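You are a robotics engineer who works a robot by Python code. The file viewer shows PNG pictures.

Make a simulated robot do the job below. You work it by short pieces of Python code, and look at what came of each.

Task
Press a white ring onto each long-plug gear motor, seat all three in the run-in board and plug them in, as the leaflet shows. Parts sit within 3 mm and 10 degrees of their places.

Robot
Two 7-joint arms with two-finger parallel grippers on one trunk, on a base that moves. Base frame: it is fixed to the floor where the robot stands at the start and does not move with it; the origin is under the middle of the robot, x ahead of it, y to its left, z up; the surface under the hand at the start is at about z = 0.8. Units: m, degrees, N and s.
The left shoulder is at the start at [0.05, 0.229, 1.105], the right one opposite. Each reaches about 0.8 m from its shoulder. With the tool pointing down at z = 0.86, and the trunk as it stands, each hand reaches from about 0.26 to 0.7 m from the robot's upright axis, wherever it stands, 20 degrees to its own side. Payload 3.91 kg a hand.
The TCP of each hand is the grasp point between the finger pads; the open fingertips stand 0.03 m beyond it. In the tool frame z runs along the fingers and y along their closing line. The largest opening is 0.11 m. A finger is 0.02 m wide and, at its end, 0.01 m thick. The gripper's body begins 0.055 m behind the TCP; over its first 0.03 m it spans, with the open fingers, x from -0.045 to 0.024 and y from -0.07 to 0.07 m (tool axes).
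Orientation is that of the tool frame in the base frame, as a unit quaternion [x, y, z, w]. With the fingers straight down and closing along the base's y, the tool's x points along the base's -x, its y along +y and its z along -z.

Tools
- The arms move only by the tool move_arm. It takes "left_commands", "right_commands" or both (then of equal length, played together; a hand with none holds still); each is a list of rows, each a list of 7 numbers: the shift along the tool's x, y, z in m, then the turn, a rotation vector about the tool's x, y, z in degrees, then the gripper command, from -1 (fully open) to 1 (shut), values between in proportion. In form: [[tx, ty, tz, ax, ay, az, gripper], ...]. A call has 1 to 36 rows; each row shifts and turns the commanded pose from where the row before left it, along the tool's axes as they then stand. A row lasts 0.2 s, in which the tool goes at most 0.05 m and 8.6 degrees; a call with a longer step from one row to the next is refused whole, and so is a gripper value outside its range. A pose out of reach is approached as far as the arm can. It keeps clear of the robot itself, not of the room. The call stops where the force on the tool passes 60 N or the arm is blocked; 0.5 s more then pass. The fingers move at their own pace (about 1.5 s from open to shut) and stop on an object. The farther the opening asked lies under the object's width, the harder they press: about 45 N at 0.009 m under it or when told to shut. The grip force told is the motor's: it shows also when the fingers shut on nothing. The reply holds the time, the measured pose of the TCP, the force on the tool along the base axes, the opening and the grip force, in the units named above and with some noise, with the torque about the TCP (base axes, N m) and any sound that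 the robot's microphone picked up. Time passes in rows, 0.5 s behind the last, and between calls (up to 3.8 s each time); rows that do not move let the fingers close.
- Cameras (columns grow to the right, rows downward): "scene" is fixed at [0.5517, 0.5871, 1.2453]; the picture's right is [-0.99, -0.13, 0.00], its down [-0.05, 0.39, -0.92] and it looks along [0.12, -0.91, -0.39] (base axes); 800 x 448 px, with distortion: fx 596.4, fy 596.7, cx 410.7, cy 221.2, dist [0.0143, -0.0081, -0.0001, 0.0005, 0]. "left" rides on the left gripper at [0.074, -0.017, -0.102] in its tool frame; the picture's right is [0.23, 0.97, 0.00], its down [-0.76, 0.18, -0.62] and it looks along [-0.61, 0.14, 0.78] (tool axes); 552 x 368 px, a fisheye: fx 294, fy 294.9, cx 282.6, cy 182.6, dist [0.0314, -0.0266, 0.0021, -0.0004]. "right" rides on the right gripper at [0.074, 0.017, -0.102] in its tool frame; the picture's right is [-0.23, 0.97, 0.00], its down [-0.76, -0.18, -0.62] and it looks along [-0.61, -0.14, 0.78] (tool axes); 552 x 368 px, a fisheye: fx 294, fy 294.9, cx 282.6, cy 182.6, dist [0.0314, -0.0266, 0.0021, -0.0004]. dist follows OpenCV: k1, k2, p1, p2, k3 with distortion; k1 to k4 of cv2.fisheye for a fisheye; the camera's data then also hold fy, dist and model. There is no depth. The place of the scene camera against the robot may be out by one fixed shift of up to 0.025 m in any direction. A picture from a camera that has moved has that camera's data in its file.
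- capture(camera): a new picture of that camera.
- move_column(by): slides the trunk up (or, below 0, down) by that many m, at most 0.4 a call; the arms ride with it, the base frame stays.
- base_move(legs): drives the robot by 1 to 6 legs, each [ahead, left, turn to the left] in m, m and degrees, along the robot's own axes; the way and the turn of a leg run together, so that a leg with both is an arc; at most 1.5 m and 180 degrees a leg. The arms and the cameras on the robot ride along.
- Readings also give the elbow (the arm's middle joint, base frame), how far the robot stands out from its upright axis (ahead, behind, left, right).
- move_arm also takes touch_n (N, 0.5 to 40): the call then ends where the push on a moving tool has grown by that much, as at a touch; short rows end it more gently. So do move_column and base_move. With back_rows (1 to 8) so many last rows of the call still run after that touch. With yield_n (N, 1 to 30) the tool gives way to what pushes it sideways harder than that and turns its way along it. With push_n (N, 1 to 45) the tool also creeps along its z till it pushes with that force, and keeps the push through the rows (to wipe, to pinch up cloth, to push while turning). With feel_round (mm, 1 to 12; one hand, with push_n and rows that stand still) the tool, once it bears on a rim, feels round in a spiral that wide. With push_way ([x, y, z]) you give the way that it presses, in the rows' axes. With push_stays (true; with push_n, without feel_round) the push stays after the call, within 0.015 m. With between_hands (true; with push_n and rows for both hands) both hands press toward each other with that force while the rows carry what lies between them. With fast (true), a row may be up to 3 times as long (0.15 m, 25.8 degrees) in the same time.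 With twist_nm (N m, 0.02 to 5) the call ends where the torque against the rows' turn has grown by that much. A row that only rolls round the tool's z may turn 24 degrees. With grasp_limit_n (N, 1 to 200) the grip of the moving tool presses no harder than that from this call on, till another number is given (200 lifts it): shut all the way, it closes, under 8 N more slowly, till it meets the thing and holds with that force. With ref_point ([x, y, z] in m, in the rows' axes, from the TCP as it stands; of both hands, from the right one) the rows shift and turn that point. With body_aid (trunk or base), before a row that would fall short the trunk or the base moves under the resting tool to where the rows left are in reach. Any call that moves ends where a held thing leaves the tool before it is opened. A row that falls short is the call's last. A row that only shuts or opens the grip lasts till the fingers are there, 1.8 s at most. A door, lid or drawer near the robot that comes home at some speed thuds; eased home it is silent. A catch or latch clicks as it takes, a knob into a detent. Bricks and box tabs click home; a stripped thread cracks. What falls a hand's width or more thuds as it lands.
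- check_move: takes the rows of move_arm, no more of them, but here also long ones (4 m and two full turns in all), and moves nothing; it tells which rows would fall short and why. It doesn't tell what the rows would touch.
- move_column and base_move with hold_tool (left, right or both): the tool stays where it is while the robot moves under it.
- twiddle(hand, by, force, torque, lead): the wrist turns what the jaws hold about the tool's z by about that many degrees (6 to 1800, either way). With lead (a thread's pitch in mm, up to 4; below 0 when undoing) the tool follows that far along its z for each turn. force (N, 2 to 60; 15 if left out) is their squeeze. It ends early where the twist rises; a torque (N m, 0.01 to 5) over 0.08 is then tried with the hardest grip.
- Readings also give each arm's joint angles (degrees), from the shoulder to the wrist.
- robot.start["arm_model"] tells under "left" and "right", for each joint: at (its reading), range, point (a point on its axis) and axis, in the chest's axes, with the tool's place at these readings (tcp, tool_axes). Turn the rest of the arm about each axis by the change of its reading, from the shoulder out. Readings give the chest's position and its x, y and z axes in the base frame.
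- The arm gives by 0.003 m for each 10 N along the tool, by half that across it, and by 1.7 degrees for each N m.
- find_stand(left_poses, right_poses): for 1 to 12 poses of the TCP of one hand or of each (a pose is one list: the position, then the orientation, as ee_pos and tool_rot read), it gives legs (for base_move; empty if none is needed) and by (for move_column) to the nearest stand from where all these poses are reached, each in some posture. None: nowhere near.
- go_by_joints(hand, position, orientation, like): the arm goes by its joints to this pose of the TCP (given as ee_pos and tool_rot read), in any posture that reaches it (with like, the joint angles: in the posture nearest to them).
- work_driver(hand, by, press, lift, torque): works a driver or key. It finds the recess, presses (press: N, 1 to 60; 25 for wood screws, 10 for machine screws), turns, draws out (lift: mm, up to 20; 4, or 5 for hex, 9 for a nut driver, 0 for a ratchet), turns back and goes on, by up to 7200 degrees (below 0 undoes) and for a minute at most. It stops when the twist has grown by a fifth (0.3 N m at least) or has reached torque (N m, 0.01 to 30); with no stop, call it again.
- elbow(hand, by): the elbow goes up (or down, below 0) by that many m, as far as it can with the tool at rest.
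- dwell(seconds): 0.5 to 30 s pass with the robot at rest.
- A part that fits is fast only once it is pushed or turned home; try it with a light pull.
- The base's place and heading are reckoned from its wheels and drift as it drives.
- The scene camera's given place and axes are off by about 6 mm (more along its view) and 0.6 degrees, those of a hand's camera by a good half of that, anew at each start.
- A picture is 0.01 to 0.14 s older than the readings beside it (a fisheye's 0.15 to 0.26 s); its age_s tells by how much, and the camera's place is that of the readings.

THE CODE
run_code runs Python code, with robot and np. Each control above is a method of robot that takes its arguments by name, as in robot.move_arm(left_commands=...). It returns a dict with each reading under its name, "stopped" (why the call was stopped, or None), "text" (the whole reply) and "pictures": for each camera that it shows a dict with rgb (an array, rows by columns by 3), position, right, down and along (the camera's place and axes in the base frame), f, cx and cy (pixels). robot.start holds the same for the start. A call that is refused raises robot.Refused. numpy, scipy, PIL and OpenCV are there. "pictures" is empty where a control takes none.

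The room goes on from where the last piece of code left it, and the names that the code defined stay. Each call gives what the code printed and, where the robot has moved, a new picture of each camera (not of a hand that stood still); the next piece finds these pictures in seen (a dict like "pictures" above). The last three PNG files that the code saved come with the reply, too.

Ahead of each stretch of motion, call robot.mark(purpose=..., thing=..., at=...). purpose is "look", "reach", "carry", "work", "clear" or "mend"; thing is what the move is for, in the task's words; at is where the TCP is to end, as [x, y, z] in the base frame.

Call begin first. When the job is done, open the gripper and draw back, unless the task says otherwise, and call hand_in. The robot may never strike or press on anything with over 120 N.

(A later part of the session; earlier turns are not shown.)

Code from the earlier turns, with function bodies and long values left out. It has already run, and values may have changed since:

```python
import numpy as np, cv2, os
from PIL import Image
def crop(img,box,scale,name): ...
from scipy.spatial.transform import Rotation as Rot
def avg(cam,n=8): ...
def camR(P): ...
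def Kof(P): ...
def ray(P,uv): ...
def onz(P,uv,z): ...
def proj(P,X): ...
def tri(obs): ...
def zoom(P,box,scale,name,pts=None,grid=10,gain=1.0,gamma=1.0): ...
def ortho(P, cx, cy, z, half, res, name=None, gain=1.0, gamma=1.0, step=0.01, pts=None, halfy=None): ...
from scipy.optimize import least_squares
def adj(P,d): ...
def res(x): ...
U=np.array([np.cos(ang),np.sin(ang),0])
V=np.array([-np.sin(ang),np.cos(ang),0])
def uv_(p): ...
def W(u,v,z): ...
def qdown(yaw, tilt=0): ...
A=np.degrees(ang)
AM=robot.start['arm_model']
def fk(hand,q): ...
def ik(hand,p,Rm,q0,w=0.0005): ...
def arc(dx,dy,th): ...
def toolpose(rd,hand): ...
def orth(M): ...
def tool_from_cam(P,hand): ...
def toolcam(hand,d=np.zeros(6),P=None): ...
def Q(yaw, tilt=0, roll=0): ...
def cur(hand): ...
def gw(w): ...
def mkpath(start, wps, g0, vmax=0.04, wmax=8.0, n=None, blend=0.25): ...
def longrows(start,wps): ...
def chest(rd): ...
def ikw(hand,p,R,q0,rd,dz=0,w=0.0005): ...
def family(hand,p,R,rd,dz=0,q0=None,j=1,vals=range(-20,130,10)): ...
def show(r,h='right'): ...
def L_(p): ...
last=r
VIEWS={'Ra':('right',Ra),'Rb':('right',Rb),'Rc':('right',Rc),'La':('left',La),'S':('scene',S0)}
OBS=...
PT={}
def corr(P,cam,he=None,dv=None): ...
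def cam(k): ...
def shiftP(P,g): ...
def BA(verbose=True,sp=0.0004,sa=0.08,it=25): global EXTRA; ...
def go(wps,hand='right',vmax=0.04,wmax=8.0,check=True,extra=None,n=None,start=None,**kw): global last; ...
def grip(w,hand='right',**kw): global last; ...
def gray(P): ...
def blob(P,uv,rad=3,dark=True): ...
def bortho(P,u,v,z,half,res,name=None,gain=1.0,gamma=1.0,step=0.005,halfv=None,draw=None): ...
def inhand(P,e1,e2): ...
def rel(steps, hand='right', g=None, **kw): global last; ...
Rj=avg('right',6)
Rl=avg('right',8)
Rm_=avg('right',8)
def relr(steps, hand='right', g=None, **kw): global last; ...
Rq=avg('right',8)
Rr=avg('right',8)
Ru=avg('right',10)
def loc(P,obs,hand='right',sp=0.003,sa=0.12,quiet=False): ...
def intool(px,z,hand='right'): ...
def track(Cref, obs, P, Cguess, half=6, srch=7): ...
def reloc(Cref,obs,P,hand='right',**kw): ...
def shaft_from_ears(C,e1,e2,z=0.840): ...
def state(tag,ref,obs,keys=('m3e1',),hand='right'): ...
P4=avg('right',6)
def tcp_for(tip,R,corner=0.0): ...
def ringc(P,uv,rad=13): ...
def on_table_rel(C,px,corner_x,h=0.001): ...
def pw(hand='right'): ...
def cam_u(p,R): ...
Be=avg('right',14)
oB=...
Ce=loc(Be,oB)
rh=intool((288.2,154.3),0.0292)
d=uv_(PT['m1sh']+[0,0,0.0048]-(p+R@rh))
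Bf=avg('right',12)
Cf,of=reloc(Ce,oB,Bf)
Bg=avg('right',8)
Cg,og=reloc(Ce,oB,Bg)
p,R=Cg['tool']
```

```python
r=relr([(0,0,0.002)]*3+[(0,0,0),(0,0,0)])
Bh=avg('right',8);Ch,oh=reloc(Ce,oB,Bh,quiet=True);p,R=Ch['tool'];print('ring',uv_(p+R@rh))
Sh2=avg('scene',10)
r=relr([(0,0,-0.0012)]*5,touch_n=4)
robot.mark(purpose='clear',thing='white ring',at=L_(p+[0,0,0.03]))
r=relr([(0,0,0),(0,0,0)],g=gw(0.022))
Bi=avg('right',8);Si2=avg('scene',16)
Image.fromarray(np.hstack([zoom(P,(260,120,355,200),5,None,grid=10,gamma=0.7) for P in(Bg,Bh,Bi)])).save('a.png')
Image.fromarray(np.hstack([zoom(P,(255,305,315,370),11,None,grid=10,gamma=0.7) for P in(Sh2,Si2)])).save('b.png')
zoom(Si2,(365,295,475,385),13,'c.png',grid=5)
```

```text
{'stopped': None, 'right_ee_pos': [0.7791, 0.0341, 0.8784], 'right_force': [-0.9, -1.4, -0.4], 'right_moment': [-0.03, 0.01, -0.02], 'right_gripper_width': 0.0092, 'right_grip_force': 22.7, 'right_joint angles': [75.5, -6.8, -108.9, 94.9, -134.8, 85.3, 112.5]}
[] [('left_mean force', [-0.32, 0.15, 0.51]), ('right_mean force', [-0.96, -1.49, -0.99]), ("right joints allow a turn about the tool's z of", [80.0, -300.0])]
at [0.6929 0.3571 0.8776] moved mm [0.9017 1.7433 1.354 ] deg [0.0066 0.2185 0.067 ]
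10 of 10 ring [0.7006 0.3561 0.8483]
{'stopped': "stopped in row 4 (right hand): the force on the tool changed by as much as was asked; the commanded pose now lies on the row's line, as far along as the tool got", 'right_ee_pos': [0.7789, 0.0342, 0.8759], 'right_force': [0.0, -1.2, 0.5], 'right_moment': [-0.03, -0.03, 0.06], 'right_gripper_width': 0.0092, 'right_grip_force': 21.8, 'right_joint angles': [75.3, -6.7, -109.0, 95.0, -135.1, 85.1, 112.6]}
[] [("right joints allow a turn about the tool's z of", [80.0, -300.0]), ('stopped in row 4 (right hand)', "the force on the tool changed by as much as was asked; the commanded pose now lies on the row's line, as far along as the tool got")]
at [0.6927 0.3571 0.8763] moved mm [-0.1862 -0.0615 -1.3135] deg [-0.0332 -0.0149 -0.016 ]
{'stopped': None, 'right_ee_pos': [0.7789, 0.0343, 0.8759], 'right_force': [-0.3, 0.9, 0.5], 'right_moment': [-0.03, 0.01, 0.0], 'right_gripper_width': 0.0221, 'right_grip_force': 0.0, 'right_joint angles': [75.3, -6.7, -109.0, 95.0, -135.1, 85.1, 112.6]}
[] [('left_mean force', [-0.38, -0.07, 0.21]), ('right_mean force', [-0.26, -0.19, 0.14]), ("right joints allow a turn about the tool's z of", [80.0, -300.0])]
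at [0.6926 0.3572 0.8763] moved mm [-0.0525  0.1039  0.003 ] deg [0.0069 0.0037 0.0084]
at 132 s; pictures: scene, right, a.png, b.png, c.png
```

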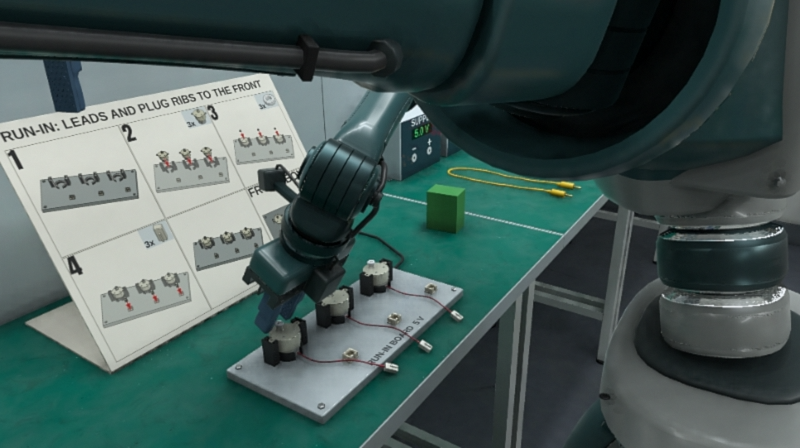

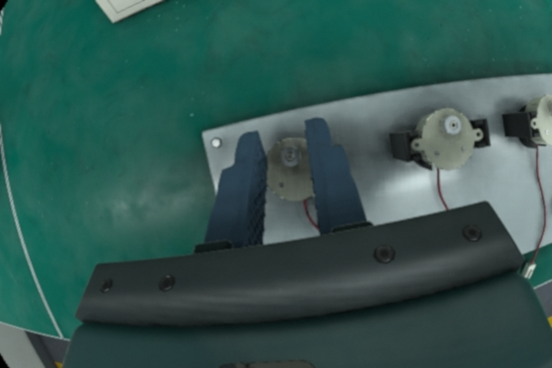

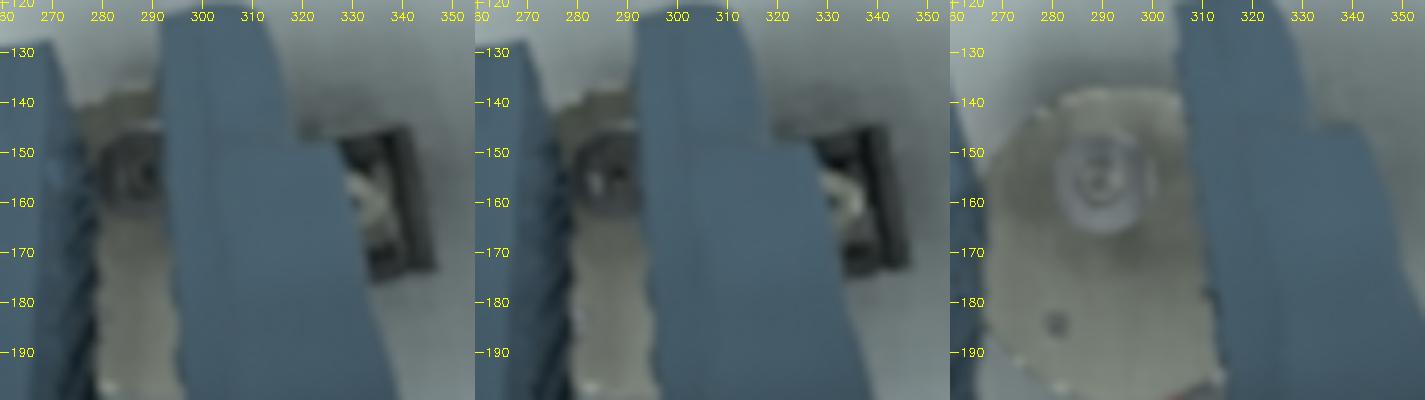

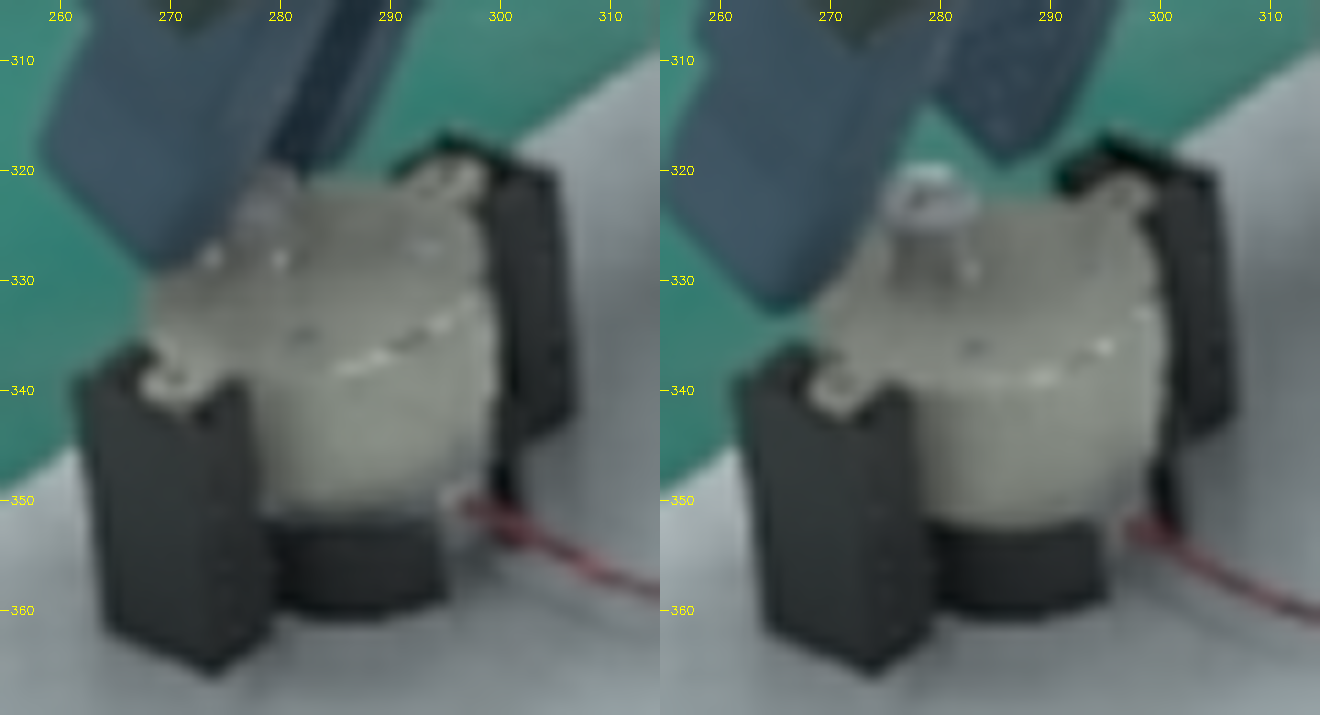

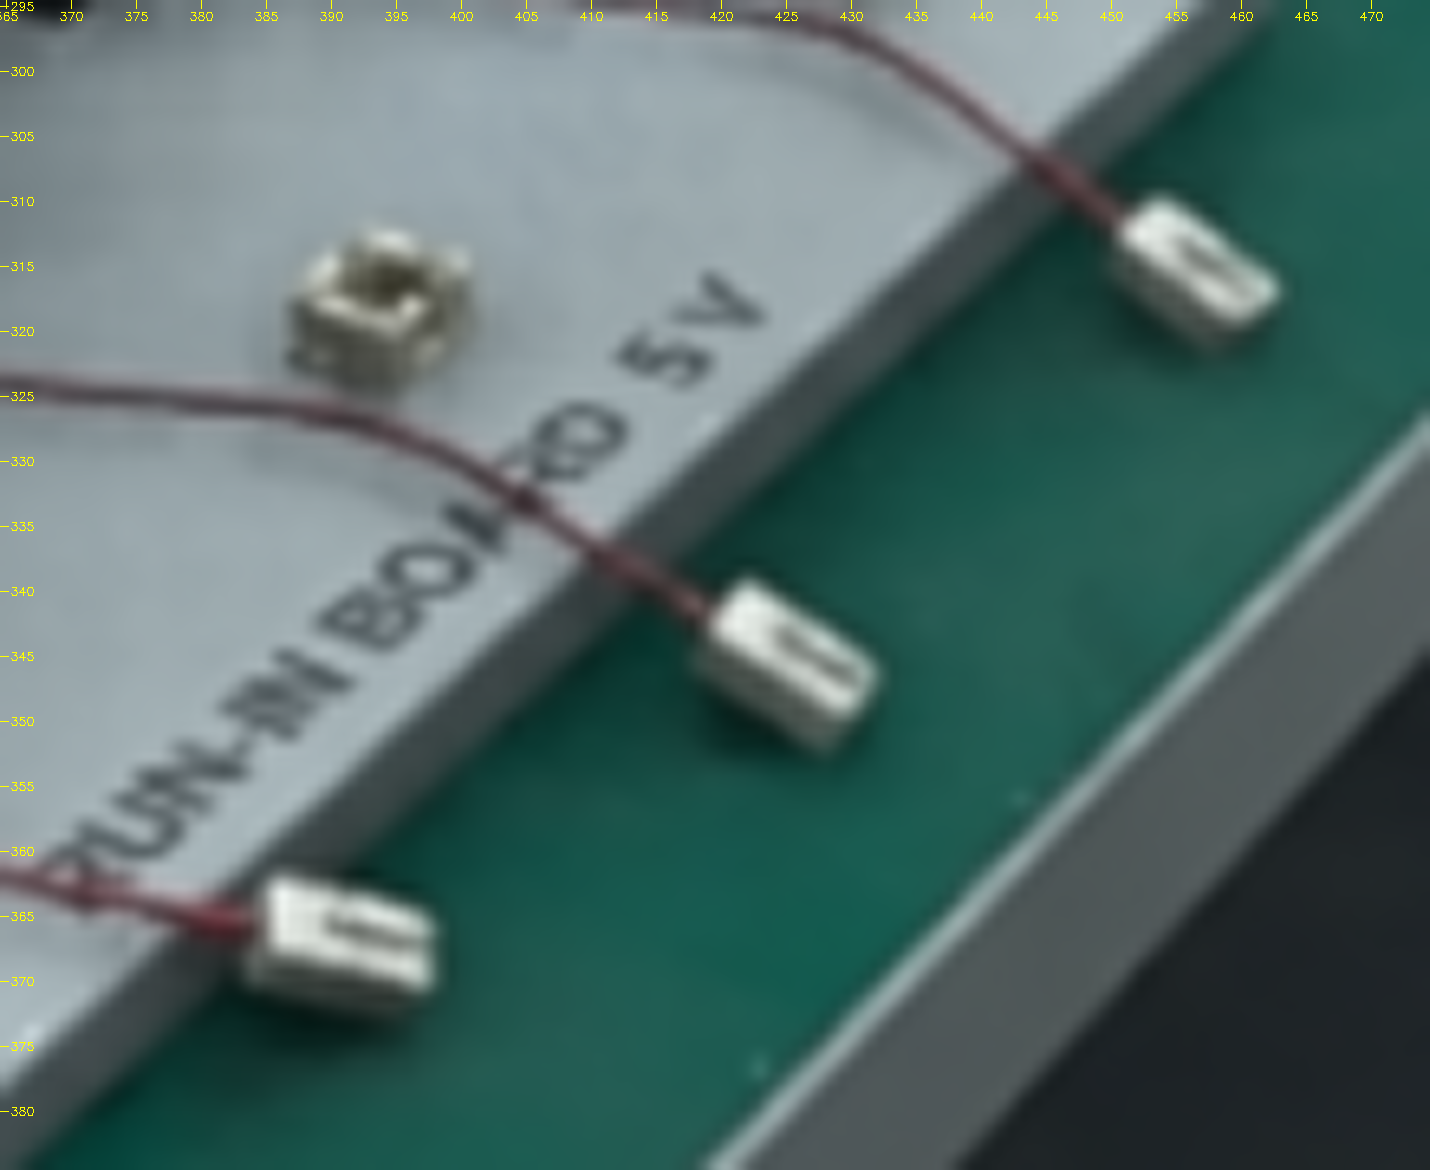

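```python
Cm,om=reloc(cam('Rl'),{k:v['Rl'] for k,v in OBS.items() if 'Rl' in v and k in PT and k[0]!='m'},Rm_)
def Z(P,c,h=18,s=14,gamma=0.7): return zoom(P,(c[0]-h,c[1]-h,c[0]+h,c[1]+h),s,None,grid=5,gamma=gamma)
Image.fromarray(np.vstack([np.hstack([Z(Rm_,(485,69)),Z(Rq,(57,67)),Z(Ru,(72,65))]),np.hstack([Z(Rm_,(466,152)),Z(Rj,(147,212)),Z(Rl,(447,133))])])).save('a.png')
Image.fromarray(np.vstack([np.hstack([Z(Rq,(107,168)),Z(P4,(114,158)),Z(Rr,(44,199))]),np.hstack([Z(Rm_,(409,56),20,12.6),Z(Rq,(127,64),20,12.6),Z(Ru,(132,60),20,12.6)])])).save('b.png')
```

```text
8 of 11 dv mm [-0.1009 -1.0836  0.0006] [0.076  0.1906 0.0507] rms 0.31 {'h1Rbf': (np.float64(-0.3), np.float64(-0.7))}
at 132 s; pictures: a.png, b.png
```

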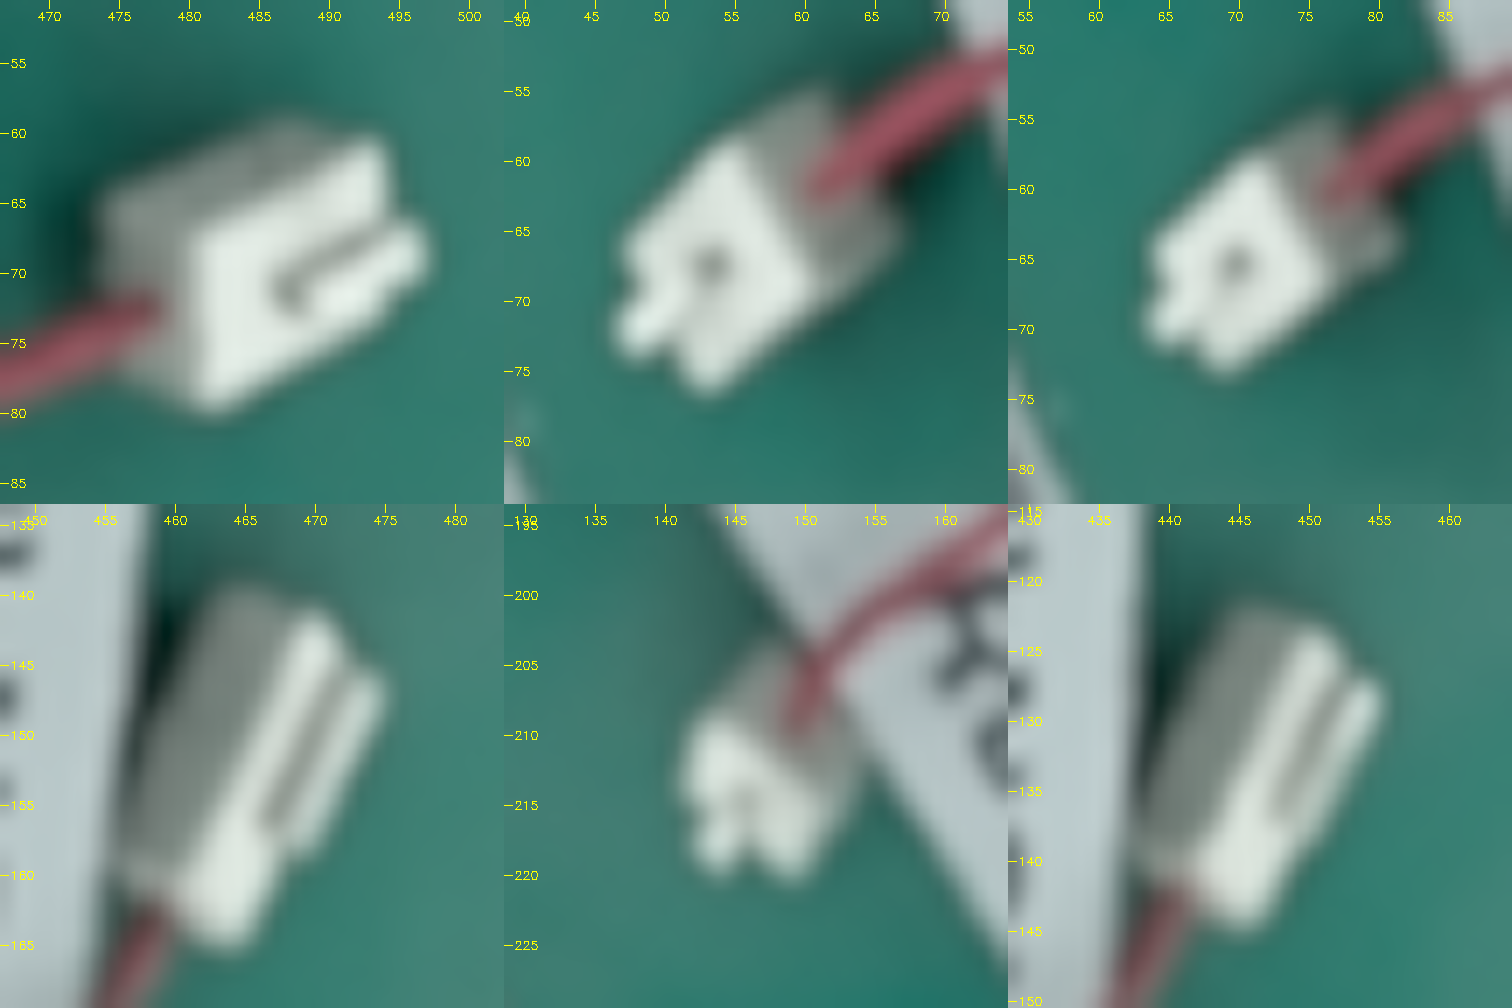

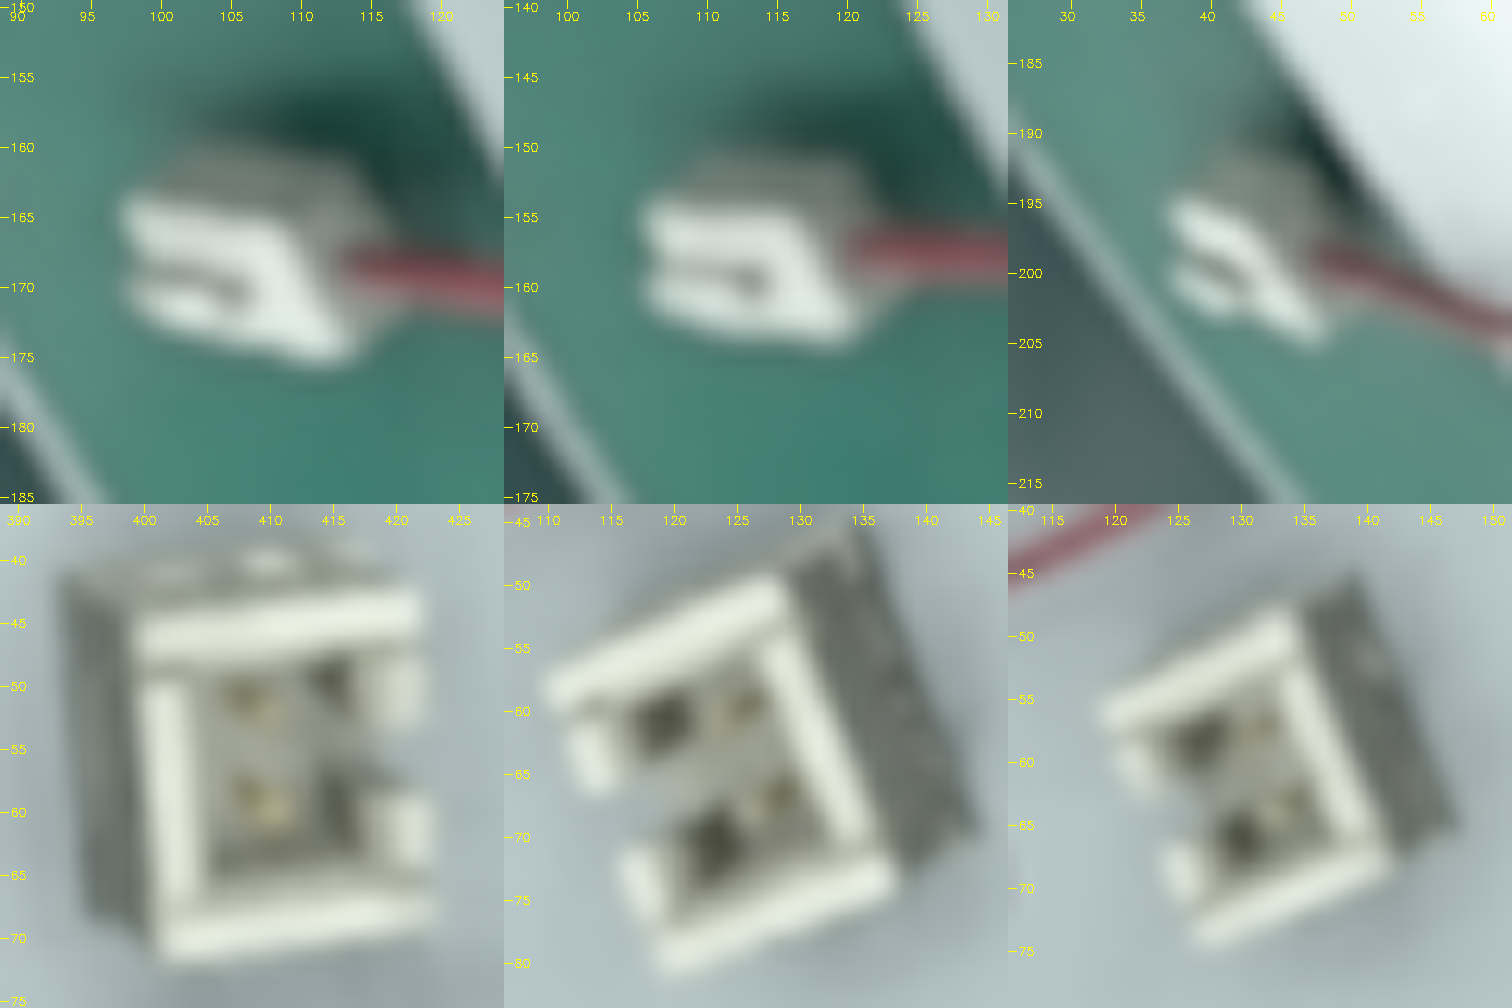

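```python
import inspect
S3=avg('scene',8)
zoom(S3,(340,270,520,400),6,'s3.png')
print({k:np.round(v,4) for k,v in PT.items()})
print(list(VIEWS.keys()))
```

```text
{'screw_rr': array([ 0.7047, -0.1866,  0.8118]), 'corner_rr': array([ 0.7092, -0.1996,  0.8096]), 'corner_rl': array([0.8329, 0.0733, 0.811 ]), 'screw_rl': array([0.8203, 0.0686, 0.8126]), 'screw_fl': array([0.7111, 0.1181, 0.8128]), 'corner_fl': array([0.7063, 0.1308, 0.8108]), 'screw_fr': array([ 0.5955, -0.137 ,  0.8118]), 'corner_fr': array([ 0.5826, -0.1419,  0.81  ]), 'ring1': array([ 0.7705, -0.1622,  0.8018]), 'ring2': array([ 0.843 , -0.439 ,  0.8013]), 'ring3': array([ 0.9126, -0.469 ,  0.7995]), 'Be1': array([ 0.6072, -0.2841,  0.8274]), 'Be2': array([ 0.6292, -0.2495,  0.8274]), 'Bd1': array([ 0.6194, -0.2782,  0.8276]), 'Bd2': array([ 0.6291, -0.263 ,  0.8276]), 'Ae1': array([ 0.5762, -0.3368,  0.8275]), 'Ae2': array([ 0.5358, -0.3284,  0.827 ]), 'Ad1': array([ 0.5664, -0.3278,  0.8276]), 'Ce1': array([ 0.7382, -0.4345,  0.8285]), 'Ce2': array([ 0.7677, -0.4051,  0.8269]), 'box1': array([ 0.6071, -0.3484,  0.868 ]), 'box2': array([ 0.5961, -0.3863,  0.8684]), 'box3': array([ 0.6602, -0.364 ,  0.8681]), 'box4': array([ 0.6493, -0.4019,  0.8684]), 'Ad2': array([ 0.5489, -0.3241,  0.8281]), 'Ash': array([ 0.5541, -0.3405,  0.8354]), 'Bsh': array([ 0.6114, -0.2625,  0.8359]), 'plA1': array([ 0.5845, -0.2152,  0.8042]), 'plA2': array([ 0.5762, -0.2124,  0.8029]), 'plA3': array([ 0.5876, -0.2008,  0.8047]), 'plA4': array([ 0.5791, -0.1981,  0.8037]), 'h1Rtf': array([0.7586, 0.0113, 0.8423]), 'h1Rtr': array([0.7727, 0.0047, 0.8418]), 'h1Lbf': array([0.7814, 0.0619, 0.8119]), 'h1Lbr': array([0.7957, 0.0553, 0.8116]), 'h2Rtf': array([ 0.7211, -0.0708,  0.8415]), 'h2Rtr': array([ 0.7357, -0.0774,  0.8416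]), 'h3Lbf': array([ 0.7071, -0.1022,  0.8118]), 'h3Lbr': array([ 0.7215, -0.1087,  0.8116]), 's1c': array([0.7008, 0.0349, 0.8183]), 'h1Ltf': array([0.7812, 0.0617, 0.8428]), 'h1Ltr': array([0.7963, 0.0543, 0.8416]), 'h2Lbr': array([ 0.7582, -0.0275,  0.8109]), 'h2Lbf': array([ 0.7443, -0.0204,  0.8116]), 'm1e1': array([0.7859, 0.0522, 0.8404]), 'm1sh': array([0.7848, 0.0304, 0.8485]), 'h2Rbf': array([ 0.7214, -0.0707,  0.8107]), 'h3Ltr': array([ 0.7215, -0.1087,  0.8417]), 'h3Ltf': array([ 0.7071, -0.1021,  0.8421]), 's2c': array([ 0.6637, -0.0471,  0.818 ]), 'h1Rbf': array([0.7586, 0.0114, 0.8115]), 's3c': array([ 0.6265, -0.1292,  0.8177]), 'h2Rbr': array([ 0.7357, -0.0772,  0.8113]), 'm2e2': array([ 0.7318, -0.0679,  0.8399]), 'h3Rtf': array([ 0.6842, -0.1523,  0.842 ]), 'm2sh': array([ 0.7474, -0.0525,  0.8486]), 'm3sh': array([ 0.7098, -0.1332,  0.8483]), 'm3e1': array([ 0.7114, -0.1114,  0.8401]), 'm3e2': array([ 0.6937, -0.1488,  0.8397]), 'm1e2': array([0.7688, 0.0147, 0.8403])}
['Ra', 'Rb', 'Rc', 'La', 'S', 'R0', 'L0', 'Rd', 'Rg', 'Rf', 'Rh', 'Ri', 'Rk', 'Rl', 'Rn', 'Rp', 'Rq', 'Rr', 'S2', 'Ru', 'Aa']
at 132 s; pictures: s3.png
```

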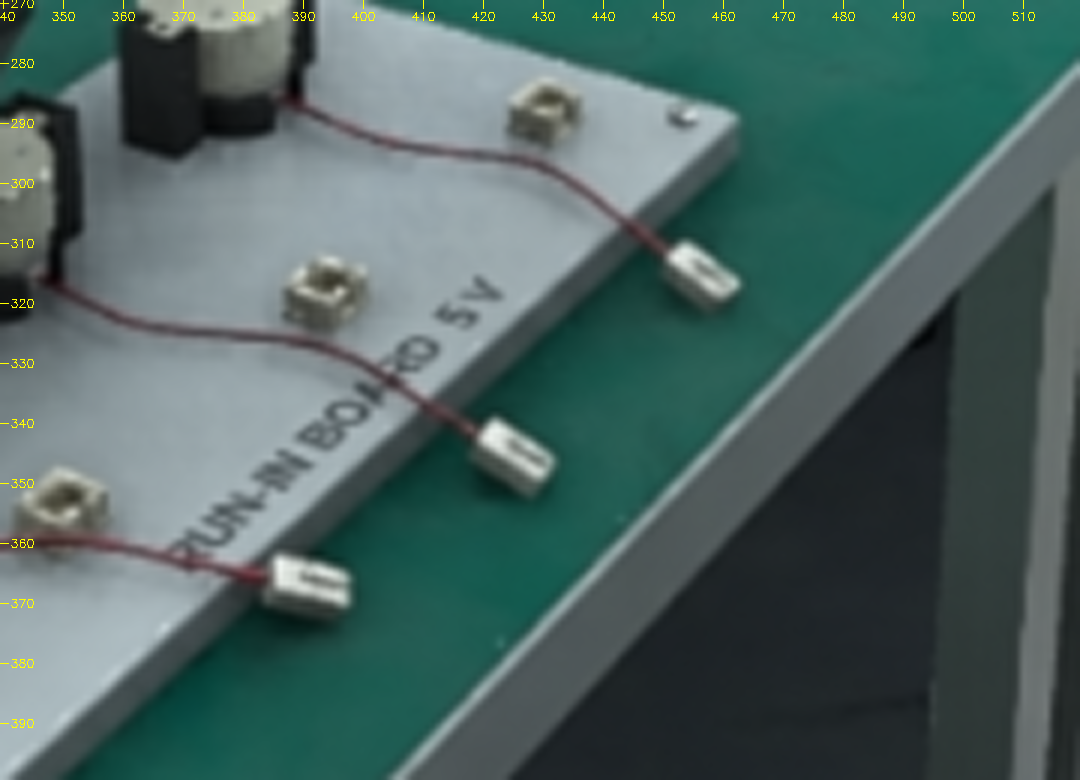

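```python
def mont(ims,name,cols=3):
    h=max(i.shape[0] for i in ims);w=max(i.shape[1] for i in ims)
    rows=(len(ims)+cols-1)//cols
    M=np.zeros((rows*h,cols*w,3),np.uint8)
    for k,i in enumerate(ims): M[(k//cols)*h:(k//cols)*h+i.shape[0],(k%cols)*w:(k%cols)*w+i.shape[1]]=i
    Image.fromarray(M).save(name)
mont([Z(S3,(391,367),14,16,1.0),Z(S3,(425,346),14,16,1.0),Z(S3,(456,316),14,16,1.0),Z(Rm_,(466,152),22,10,1.0),Z(Rm_,(484,68),22,10,1.0),Z(Rq,(107,168),22,10,1.0)],'m.png')
Image.fromarray(Rm_['rgb']).save('a.png')
R0_=avg('right',4);Image.fromarray(R0_['rgb']).save('b.png')
```

```text
at 132 s; pictures: m.png, a.png, b.png
```

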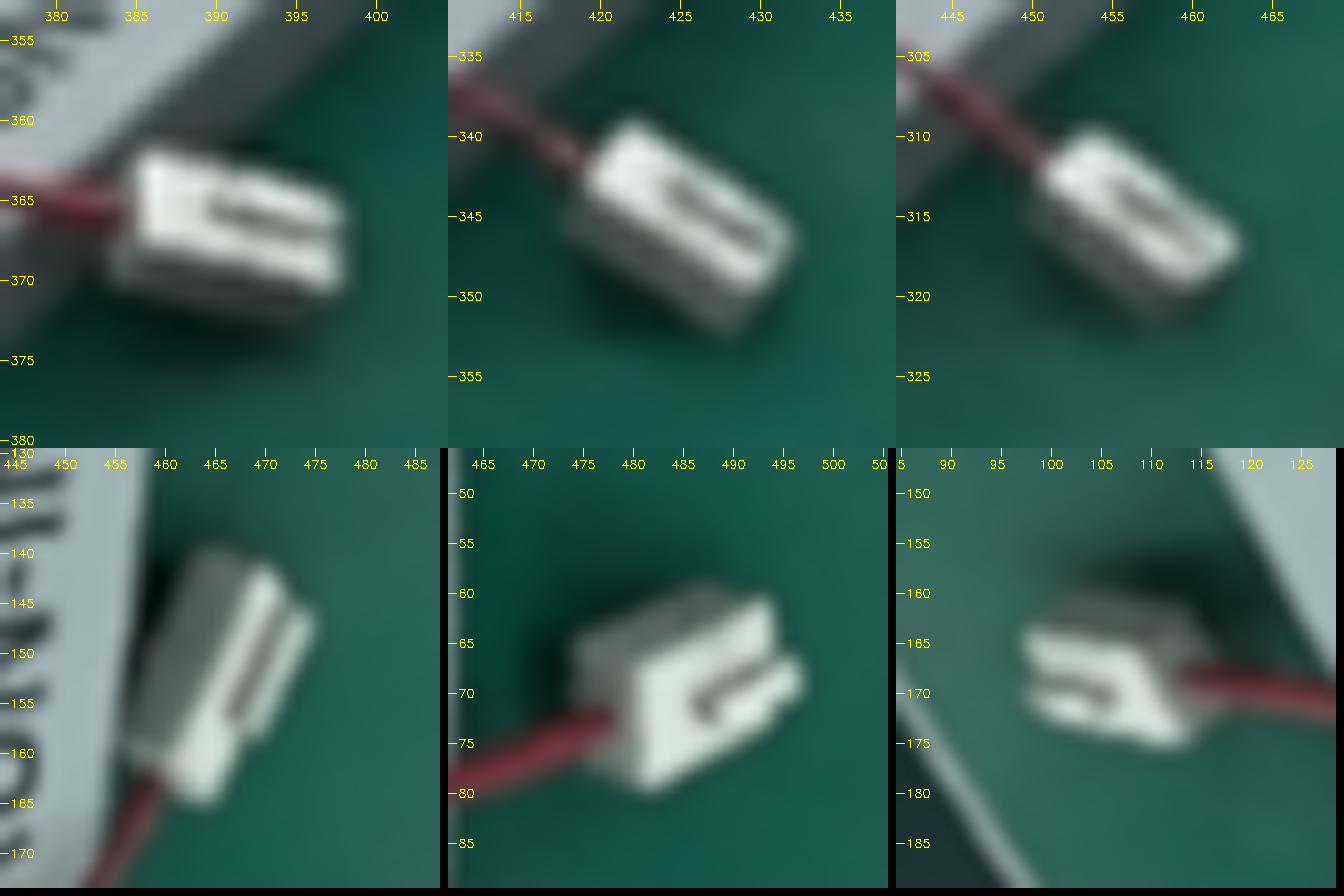

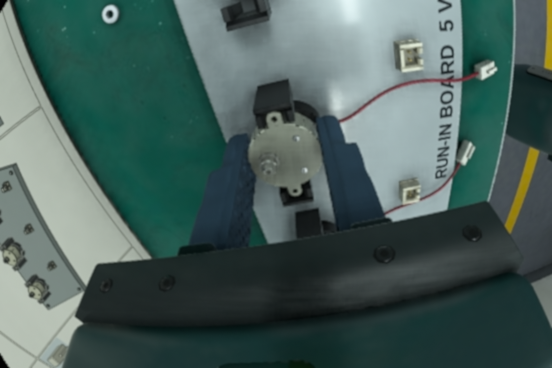

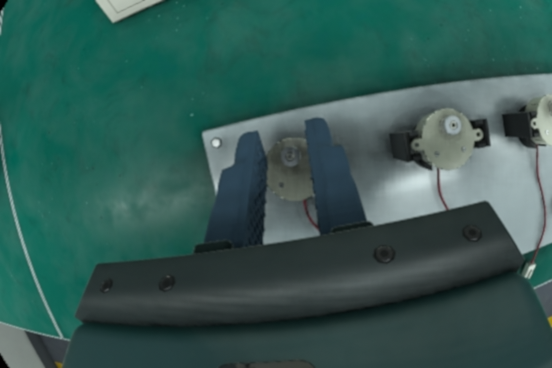

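```python
from scipy.ndimage import gaussian_filter
RB=Rot.from_euler('z',A,degrees=True)
def plugR(h,s,r):
    # plug frame: x toward the tip, z rib side; h heading (bench yaw of tip direction), s slant down, r roll
    return RB*Rot.from_euler('ZYX',[h,s,r],degrees=True)
def raybox(o,d,lo,hi):
    with np.errstate(divide='ignore',invalid='ignore'):
        t1=(lo-o)/d;t2=(hi-o)/d
    tn=np.minimum(t1,t2);tf=np.maximum(t1,t2);t=tn.max(1);ax=tn.argmax(1)
    hit=t<tf.min(1); face=ax*2+(d[np.arange(len(d)),ax]<0)
    return np.where(hit,t,np.inf),face
class Patch:
    def __init__(s,P,C,c,h,ss=4,sig=0.7,mask=None):
        s.C=C;x0,y0=int(c[0]-h),int(c[1]-h);s.x0,s.y0,s.n,s.ss,s.sig=x0,y0,2*h,ss,sig
        s.img=P.get('rgbf',P['rgb']).astype(float)[y0:y0+2*h,x0:x0+2*h]
        g=(np.arange(2*h*ss)+.5)/ss-.5;X,Y=np.meshgrid(x0+g,y0+g)
        s.d=ray(C,np.c_[X.ravel(),Y.ravel()]);s.o=C['position'];s.P=P
        s.mask=np.ones((2*h,2*h),bool) if mask is None else mask(s)
    def layers(s,c,R,dims,dpos=0):
        L,Wd,T,Lr,wr,hr=dims;M=R.as_matrix();o=(s.o+dpos-c)@M;d=s.d@M
        t1,f1=raybox(o,d,np.array([-L/2,-Wd/2,-T/2]),np.array([L/2,Wd/2,T/2]))
        t2,f2=raybox(o,d,np.array([L/2-Lr,-wr/2,T/2]),np.array([L/2,wr/2,T/2+hr]))
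        lab=np.where(np.isinf(t1)&np.isinf(t2),-1,np.where(t1<=t2,f1,f2))
        N=s.n*s.ss;lab=lab.reshape(N,N);out=[]
        for k in range(-1,6):
            m=(lab==k).astype(np.float32)
            m=cv2.GaussianBlur(m,(0,0),s.sig*s.ss).reshape(s.n,s.ss,s.n,s.ss).mean((1,3));out.append(m)
        return np.array(out)
    def res(s,c,R,dims,dpos=0,ret=False):
        Ls=s.layers(c,R,dims,dpos);Am=Ls.reshape(7,-1).T;y=s.img[...,0].ravel();m=s.mask.ravel()
        prior=np.array([25,90,90,90,90,90,200.]);lam=0.3
        co=np.linalg.lstsq(np.r_[Am[m],lam*np.eye(7)],np.r_[y[m],lam*prior],rcond=None)[0]
        if ret: return (Am@co).reshape(s.n,s.n)
        return ((Am@co-y)*m)
def plugcorners(c,R,dims):
    L,Wd,T=dims[:3];return np.array([c+R.apply([a*L/2,b*Wd/2,e*T/2]) for a in(-1,1) for b in(-1,1) for e in(-1,1)])
def automask(s):
    im=s.img;red=(im[...,0]-im[...,1]>8)
    red=cv2.dilate(red.astype(np.uint8),np.ones((3,3)))>0
    # board / table edge: pixels whose ray meets the board top or lies outside the table
    d=s.d;o=s.o;N=s.n*s.ss
    def uat(z): return ((o+d*((z-o[2])/d[:,2])[:,None])@U).reshape(s.n,s.ss,s.n,s.ss).mean((1,3))
    out=(uat(0.812)>0.5855)|(uat(0.800)>0.5855)|(uat(0.8)<0.542)
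    s.out=out
    return ~(red|out)
def showfit(pl,name):
    ims=[]
    for s,c,R,dims,dp in pl:
        a=s.img[...,0];b=s.res(c,R,dims,dp,True)
        k=300//s.n
        for x in (a,b*np.where(s.mask,1,0.5)): ims.append(np.repeat(cv2.resize(np.clip(x,0,255).astype(np.uint8),None,fx=k,fy=k,interpolation=cv2.INTER_CUBIC)[...,None],3,2))
    mont(ims,name,4)
CS=corr(S3,'scene')
print(U,V, uv_(onz(CS,(391,367),0.805)),uv_(onz(CS,(425,346),0.805)),uv_(onz(CS,(456,316),0.805)))
print(uv_(onz(Cm,(466,152),0.805)),uv_(onz(Cm,(484,68),0.805)))
for k in ['Rl','Rp','Rq','Rr','Ru','Aa','Rn','Rk']:
    C=cam(k);print(k,[np.round(proj(C,onz(CS,x,0.805))) for x in [(391,367),(425,346),(456,316)]],uv_(C['position']))
print(uv_(Cm['position']))
```

```text
[ 0.9083 -0.4182  0.    ] [0.4182 0.9083 0.    ] [0.5777 0.3064 0.805 ] [0.5662 0.2513 0.805 ] [0.5668 0.1736 0.805 ]
[0.5754 0.3093 0.805 ] [0.568  0.2498 0.805 ]
Rl [array([445., 130.]), array([462.,  59.]), array([454., -55.])] [0.6772 0.1886 0.9847]
Rp [array([ 66., -19.]), array([80., 56.]), array([125., 146.])] [0.709  0.2479 0.9859]
Rq [array([ 38., -20.]), array([54., 66.]), array([106., 167.])] [0.7057 0.2504 0.9532]
Rr [array([-28.,  48.]), array([ -7., 117.]), array([ 43., 197.])] [0.7816 0.2505 0.9434]
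Ru [array([56., -8.]), array([70., 64.]), array([115., 151.])] [0.7211 0.2507 0.9869]
Aa [array([274., 273.]), array([336., 273.]), array([418., 256.])] [0.748  0.2495 1.0084]
Rn [array([568., 225.]), array([578., 199.]), array([585., 161.])] [ 0.8191 -0.1321  0.9982]
Rk [array([  -2., -135.]), array([-10., -90.]), array([ 12., -15.])] [0.6969 0.0874 0.9429]
[0.6779 0.1906 0.9544]
at 132 s; pictures: none, as the robot has not moved
```

```python
c0={1:W(0.5765,0.308,0.805),2:W(0.567,0.2505,0.805),3:W(0.567,0.1736,0.805)}
views={1:[('S',S3,CS,13),('Rm',Rm_,Cm,17),('Rl',VIEWS['Rl'][1],cam('Rl'),15)],
       2:[('S',S3,CS,12),('Rm',Rm_,Cm,17),('Rq',VIEWS['Rq'][1],cam('Rq'),17),('Ru',VIEWS['Ru'][1],cam('Ru'),15),('Rl',VIEWS['Rl'][1],cam('Rl'),15)],
       3:[('S',S3,CS,12),('Rq',VIEWS['Rq'][1],cam('Rq'),16),('Ru',VIEWS['Ru'][1],cam('Ru'),14),('Rr',VIEWS['Rr'][1],cam('Rr'),14)]}
PA={k:[Patch(P,C,proj(C,c0[k]),h,mask=automask) for n,P,C,h in v] for k,v in views.items()}
dims0=np.array([0.014,0.008,0.005,0.009,0.002,0.0015])
h0={1:-125,2:-170,3:180}
def fitplug(pa,c,ang,dims,freedims=False,sd=0.0007,nfev=25):
    n=len(pa)
    def un(x): return c+x[:3]*1e-3,plugR(*(ang+x[3:6]*5)),dims+(x[6:12]*1e-3 if freedims else 0),x[12:].reshape(n,3)*1e-3
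    def f(x):
        cc,R,dd,dp=un(x)
        return np.r_[np.concatenate([s.res(cc,R,dd,dp[i]) for i,s in enumerate(pa)])/8,dp.ravel()/sd*3,x[6:12]*0.3]
    def jac(x):
        J=[]
        for i in range(len(x)):
            if 6<=i<12 and not freedims: J.append(np.zeros(len(f0)));continue
            e=np.zeros(len(x));e[i]=0.2;J.append((f(x+e)-f(x-e))/0.4)
        return np.array(J).T
    x=np.zeros(12+3*n);f0=f(x)
    s=least_squares(f,x,jac,loss='soft_l1',f_scale=2,max_nfev=nfev)
    cc,R,dd,dp=un(s.x);print('c',uv_(cc),'ang',ang+s.x[3:6]*5,'dims',dd*1000,'low',plugcorners(cc,R,dd)[:,2].min(),'cost',round(s.cost),'dp',np.round(dp*1000,1).tolist())
    return cc,ang+s.x[3:6]*5,dd,dp
import time;t=time.time()
F2=fitplug(PA[2],c0[2],np.array([-170,15,0.]),dims0,True,nfev=12);print(time.time()-t)
showfit([(s,F2[0],plugR(*F2[1]),F2[2],F2[3][i]) for i,s in enumerate(PA[2])],'f.png')
```

```text
c [0.5675 0.2506 0.8047] ang [-173.3983   19.0215    0.5756] dims [14.6114  8.0867  4.6662  9.0994  2.0922  2.1077] low 0.8000882988781904 cost 4972 dp [[0.4, 0.0, -0.1], [-0.1, -0.0, -0.5], [-0.2, 0.2, 0.5], [-0.1, -0.2, 0.1], [0.1, -0.0, -0.0]]
14.863642692565918
at 132 s; pictures: f.png
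```

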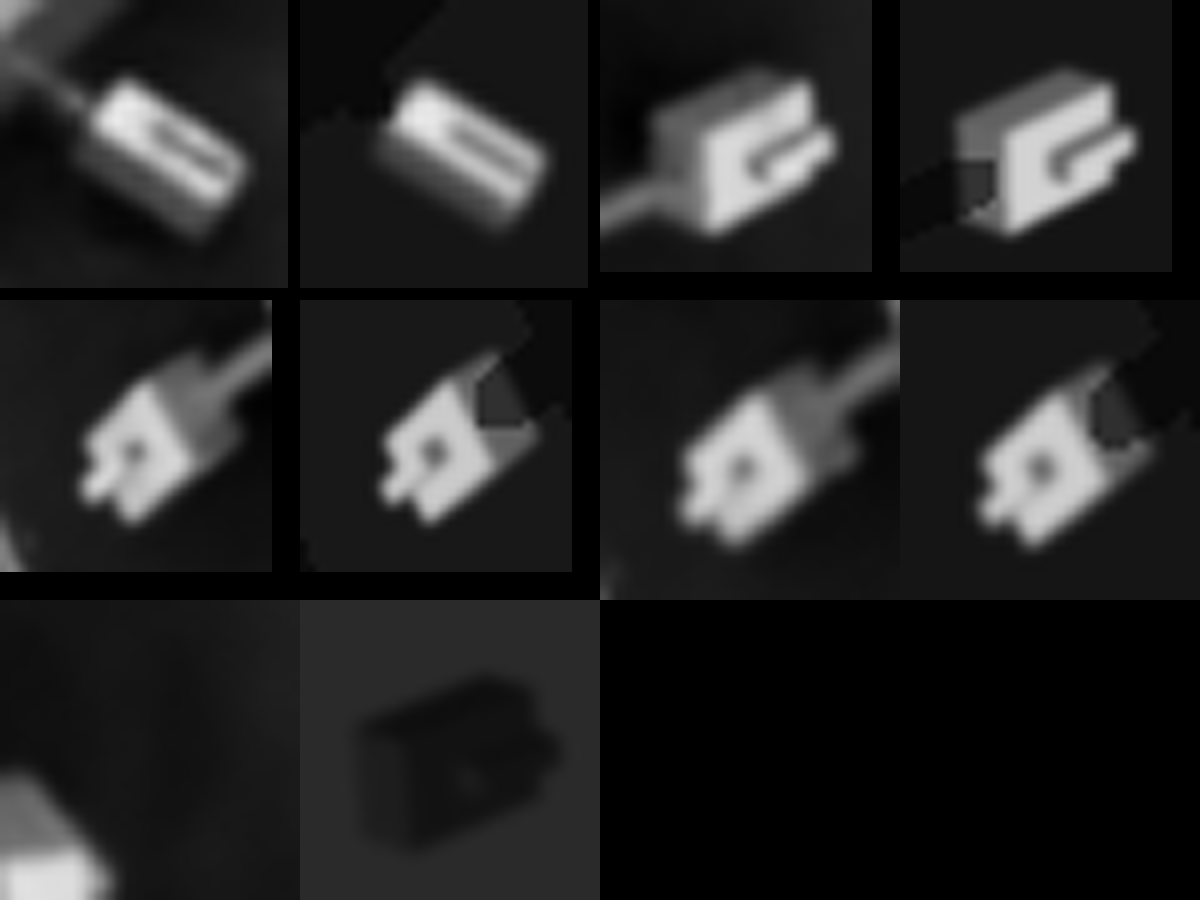

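```python
PA[2]=PA[2][:4]
F2=fitplug(PA[2],F2[0],F2[1],F2[2],True,nfev=12)
F3=fitplug(PA[3],c0[3],np.array([-180,19,0.]),F2[2],True,nfev=14)
F1=fitplug(PA[1],c0[1],np.array([-125,19,0.]),F2[2],True,nfev=14)
showfit([(s,F3[0],plugR(*F3[1]),F3[2],F3[3][i]) for i,s in enumerate(PA[3])]+[(s,F1[0],plugR(*F1[1]),F1[2],F1[3][i]) for i,s in enumerate(PA[1])],'f.png')
```

```text
c [0.5673 0.2506 0.8047] ang [-173.4341   19.0904    0.586 ] dims [14.7008  8.1068  4.6975  9.1252  2.0379  2.0931] low 0.8000518380067885 cost 1393 dp [[0.3, -0.1, -0.2], [-0.2, 0.0, -0.3], [0.2, 0.0, 1.2], [-0.4, 0.0, 0.0]]
c [0.5672 0.1728 0.8051] ang [-184.0619   19.4      -0.2319] dims [14.7363  8.0816  4.0551  8.7078  1.8981  2.0095] low 0.8006812941711138 cost 1713 dp [[-0.0, 0.0, -0.3], [0.0, 0.1, 0.4], [0.0, -0.2, 0.0], [0.0, 0.0, -0.1]]
c [0.5765 0.3092 0.8055] ang [-136.7687   22.011     9.8012] dims [15.062   8.7906  4.8846  9.6386  1.4043  1.5686] low 0.7997277519983471 cost 915 dp [[0.1, 0.5, -0.5], [-0.1, 0.1, -0.1], [0.0, -0.4, 0.7]]
at 132 s; pictures: f.png
```

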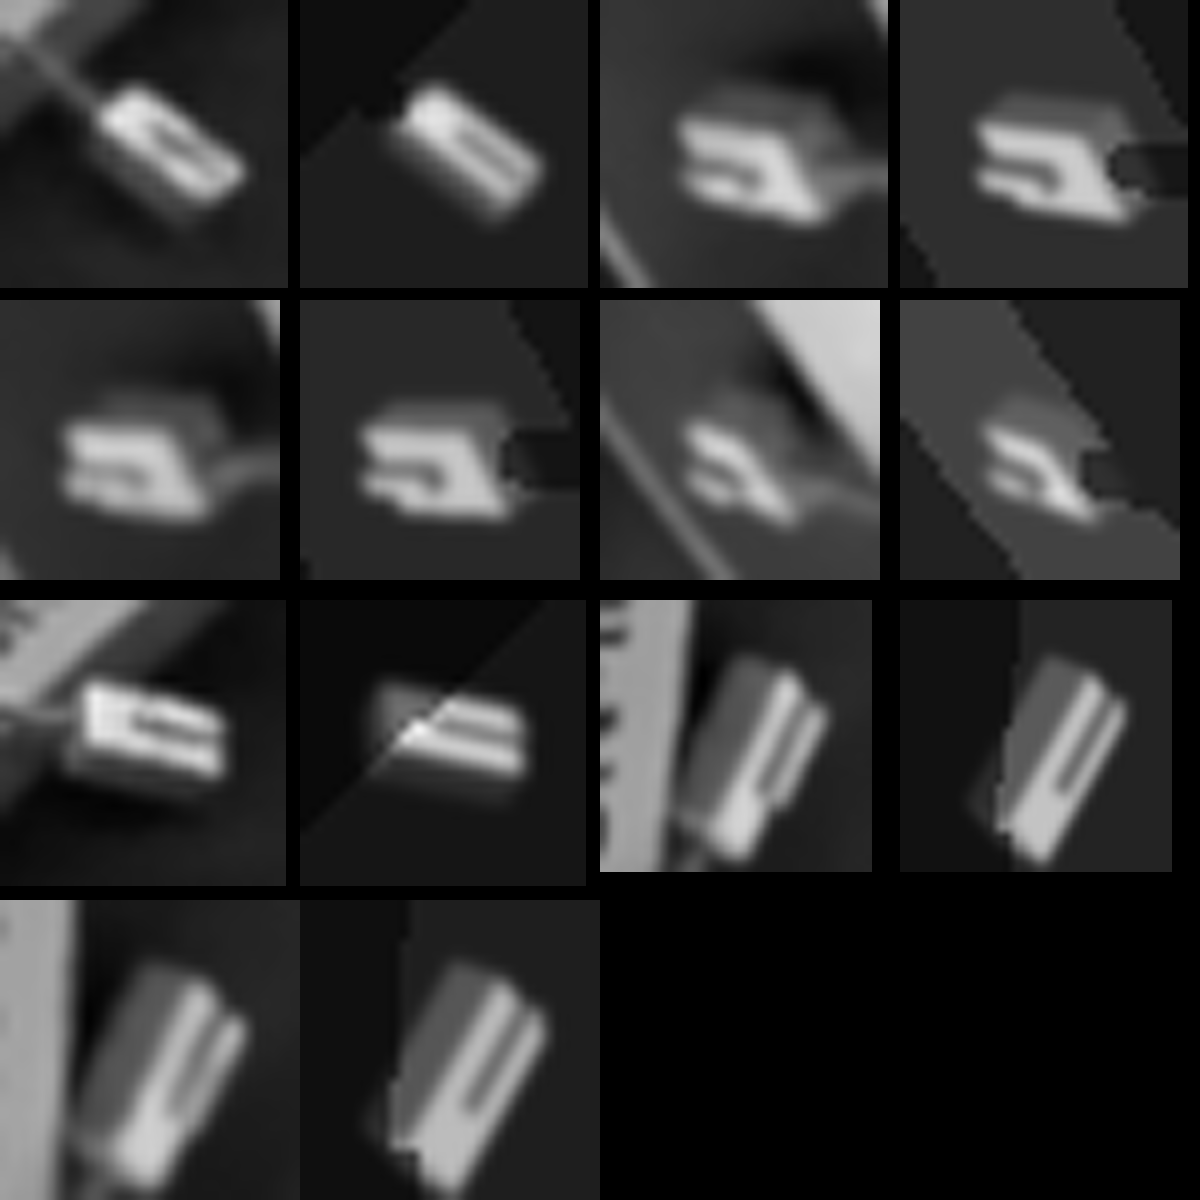

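```python
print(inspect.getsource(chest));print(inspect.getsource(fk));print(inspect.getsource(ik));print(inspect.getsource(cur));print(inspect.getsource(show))
print(last['text']);print(last.keys()); print(AM['right']['range'])
print(robot.find_stand(right_poses=[L_(np.r_[W(0.577,v,0.832),Q(-180).as_quat()]) for v in (0.17,0.35)]+[L_(np.r_[W(0.595,v,0.84),Q(-180,-71).as_quat()]) for v in (0.145,0.325)])['text'])
```

```text
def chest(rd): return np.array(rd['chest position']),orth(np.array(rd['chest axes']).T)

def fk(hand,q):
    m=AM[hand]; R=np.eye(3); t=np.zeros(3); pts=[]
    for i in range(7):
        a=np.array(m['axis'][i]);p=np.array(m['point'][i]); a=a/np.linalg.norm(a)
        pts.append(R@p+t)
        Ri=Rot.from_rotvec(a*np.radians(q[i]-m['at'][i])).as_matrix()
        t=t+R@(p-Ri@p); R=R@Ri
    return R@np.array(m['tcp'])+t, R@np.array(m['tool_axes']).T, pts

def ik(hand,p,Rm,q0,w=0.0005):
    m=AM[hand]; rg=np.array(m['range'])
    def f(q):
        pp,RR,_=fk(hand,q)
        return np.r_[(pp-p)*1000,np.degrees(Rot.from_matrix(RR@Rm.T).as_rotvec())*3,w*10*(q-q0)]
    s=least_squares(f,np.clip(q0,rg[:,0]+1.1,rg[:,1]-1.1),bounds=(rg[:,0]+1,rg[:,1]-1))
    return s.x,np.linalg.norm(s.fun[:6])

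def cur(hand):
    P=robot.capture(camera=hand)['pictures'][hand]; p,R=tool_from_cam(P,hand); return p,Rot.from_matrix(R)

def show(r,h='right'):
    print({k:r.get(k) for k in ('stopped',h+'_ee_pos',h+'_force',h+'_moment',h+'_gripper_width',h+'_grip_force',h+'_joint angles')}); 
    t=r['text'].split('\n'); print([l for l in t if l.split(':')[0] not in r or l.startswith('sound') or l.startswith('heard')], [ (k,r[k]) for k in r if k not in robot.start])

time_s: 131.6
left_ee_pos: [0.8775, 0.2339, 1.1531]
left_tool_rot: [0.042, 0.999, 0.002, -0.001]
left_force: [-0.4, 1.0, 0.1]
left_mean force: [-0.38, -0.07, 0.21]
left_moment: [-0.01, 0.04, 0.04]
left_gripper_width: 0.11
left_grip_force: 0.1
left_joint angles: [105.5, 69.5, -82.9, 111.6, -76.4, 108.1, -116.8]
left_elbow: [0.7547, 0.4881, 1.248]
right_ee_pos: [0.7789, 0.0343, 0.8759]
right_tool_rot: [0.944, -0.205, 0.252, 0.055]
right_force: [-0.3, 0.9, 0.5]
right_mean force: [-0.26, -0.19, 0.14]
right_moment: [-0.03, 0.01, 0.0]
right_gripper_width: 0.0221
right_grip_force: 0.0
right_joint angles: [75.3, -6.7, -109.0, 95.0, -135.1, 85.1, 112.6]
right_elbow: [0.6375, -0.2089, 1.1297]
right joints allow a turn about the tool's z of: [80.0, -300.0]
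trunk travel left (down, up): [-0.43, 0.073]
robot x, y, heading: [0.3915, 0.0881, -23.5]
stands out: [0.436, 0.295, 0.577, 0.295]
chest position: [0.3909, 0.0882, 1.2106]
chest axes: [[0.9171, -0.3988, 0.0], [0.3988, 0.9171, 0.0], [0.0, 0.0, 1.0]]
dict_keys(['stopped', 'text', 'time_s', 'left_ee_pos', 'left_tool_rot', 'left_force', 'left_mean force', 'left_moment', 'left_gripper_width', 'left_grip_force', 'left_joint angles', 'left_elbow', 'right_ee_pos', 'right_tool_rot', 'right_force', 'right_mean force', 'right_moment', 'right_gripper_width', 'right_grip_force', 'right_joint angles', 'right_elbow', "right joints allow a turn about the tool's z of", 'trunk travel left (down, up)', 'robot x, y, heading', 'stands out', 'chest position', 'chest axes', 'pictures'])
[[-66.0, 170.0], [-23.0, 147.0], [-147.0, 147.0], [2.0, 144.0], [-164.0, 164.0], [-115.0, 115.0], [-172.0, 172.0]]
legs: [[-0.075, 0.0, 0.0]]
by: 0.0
at 132 s; pictures: scene
```

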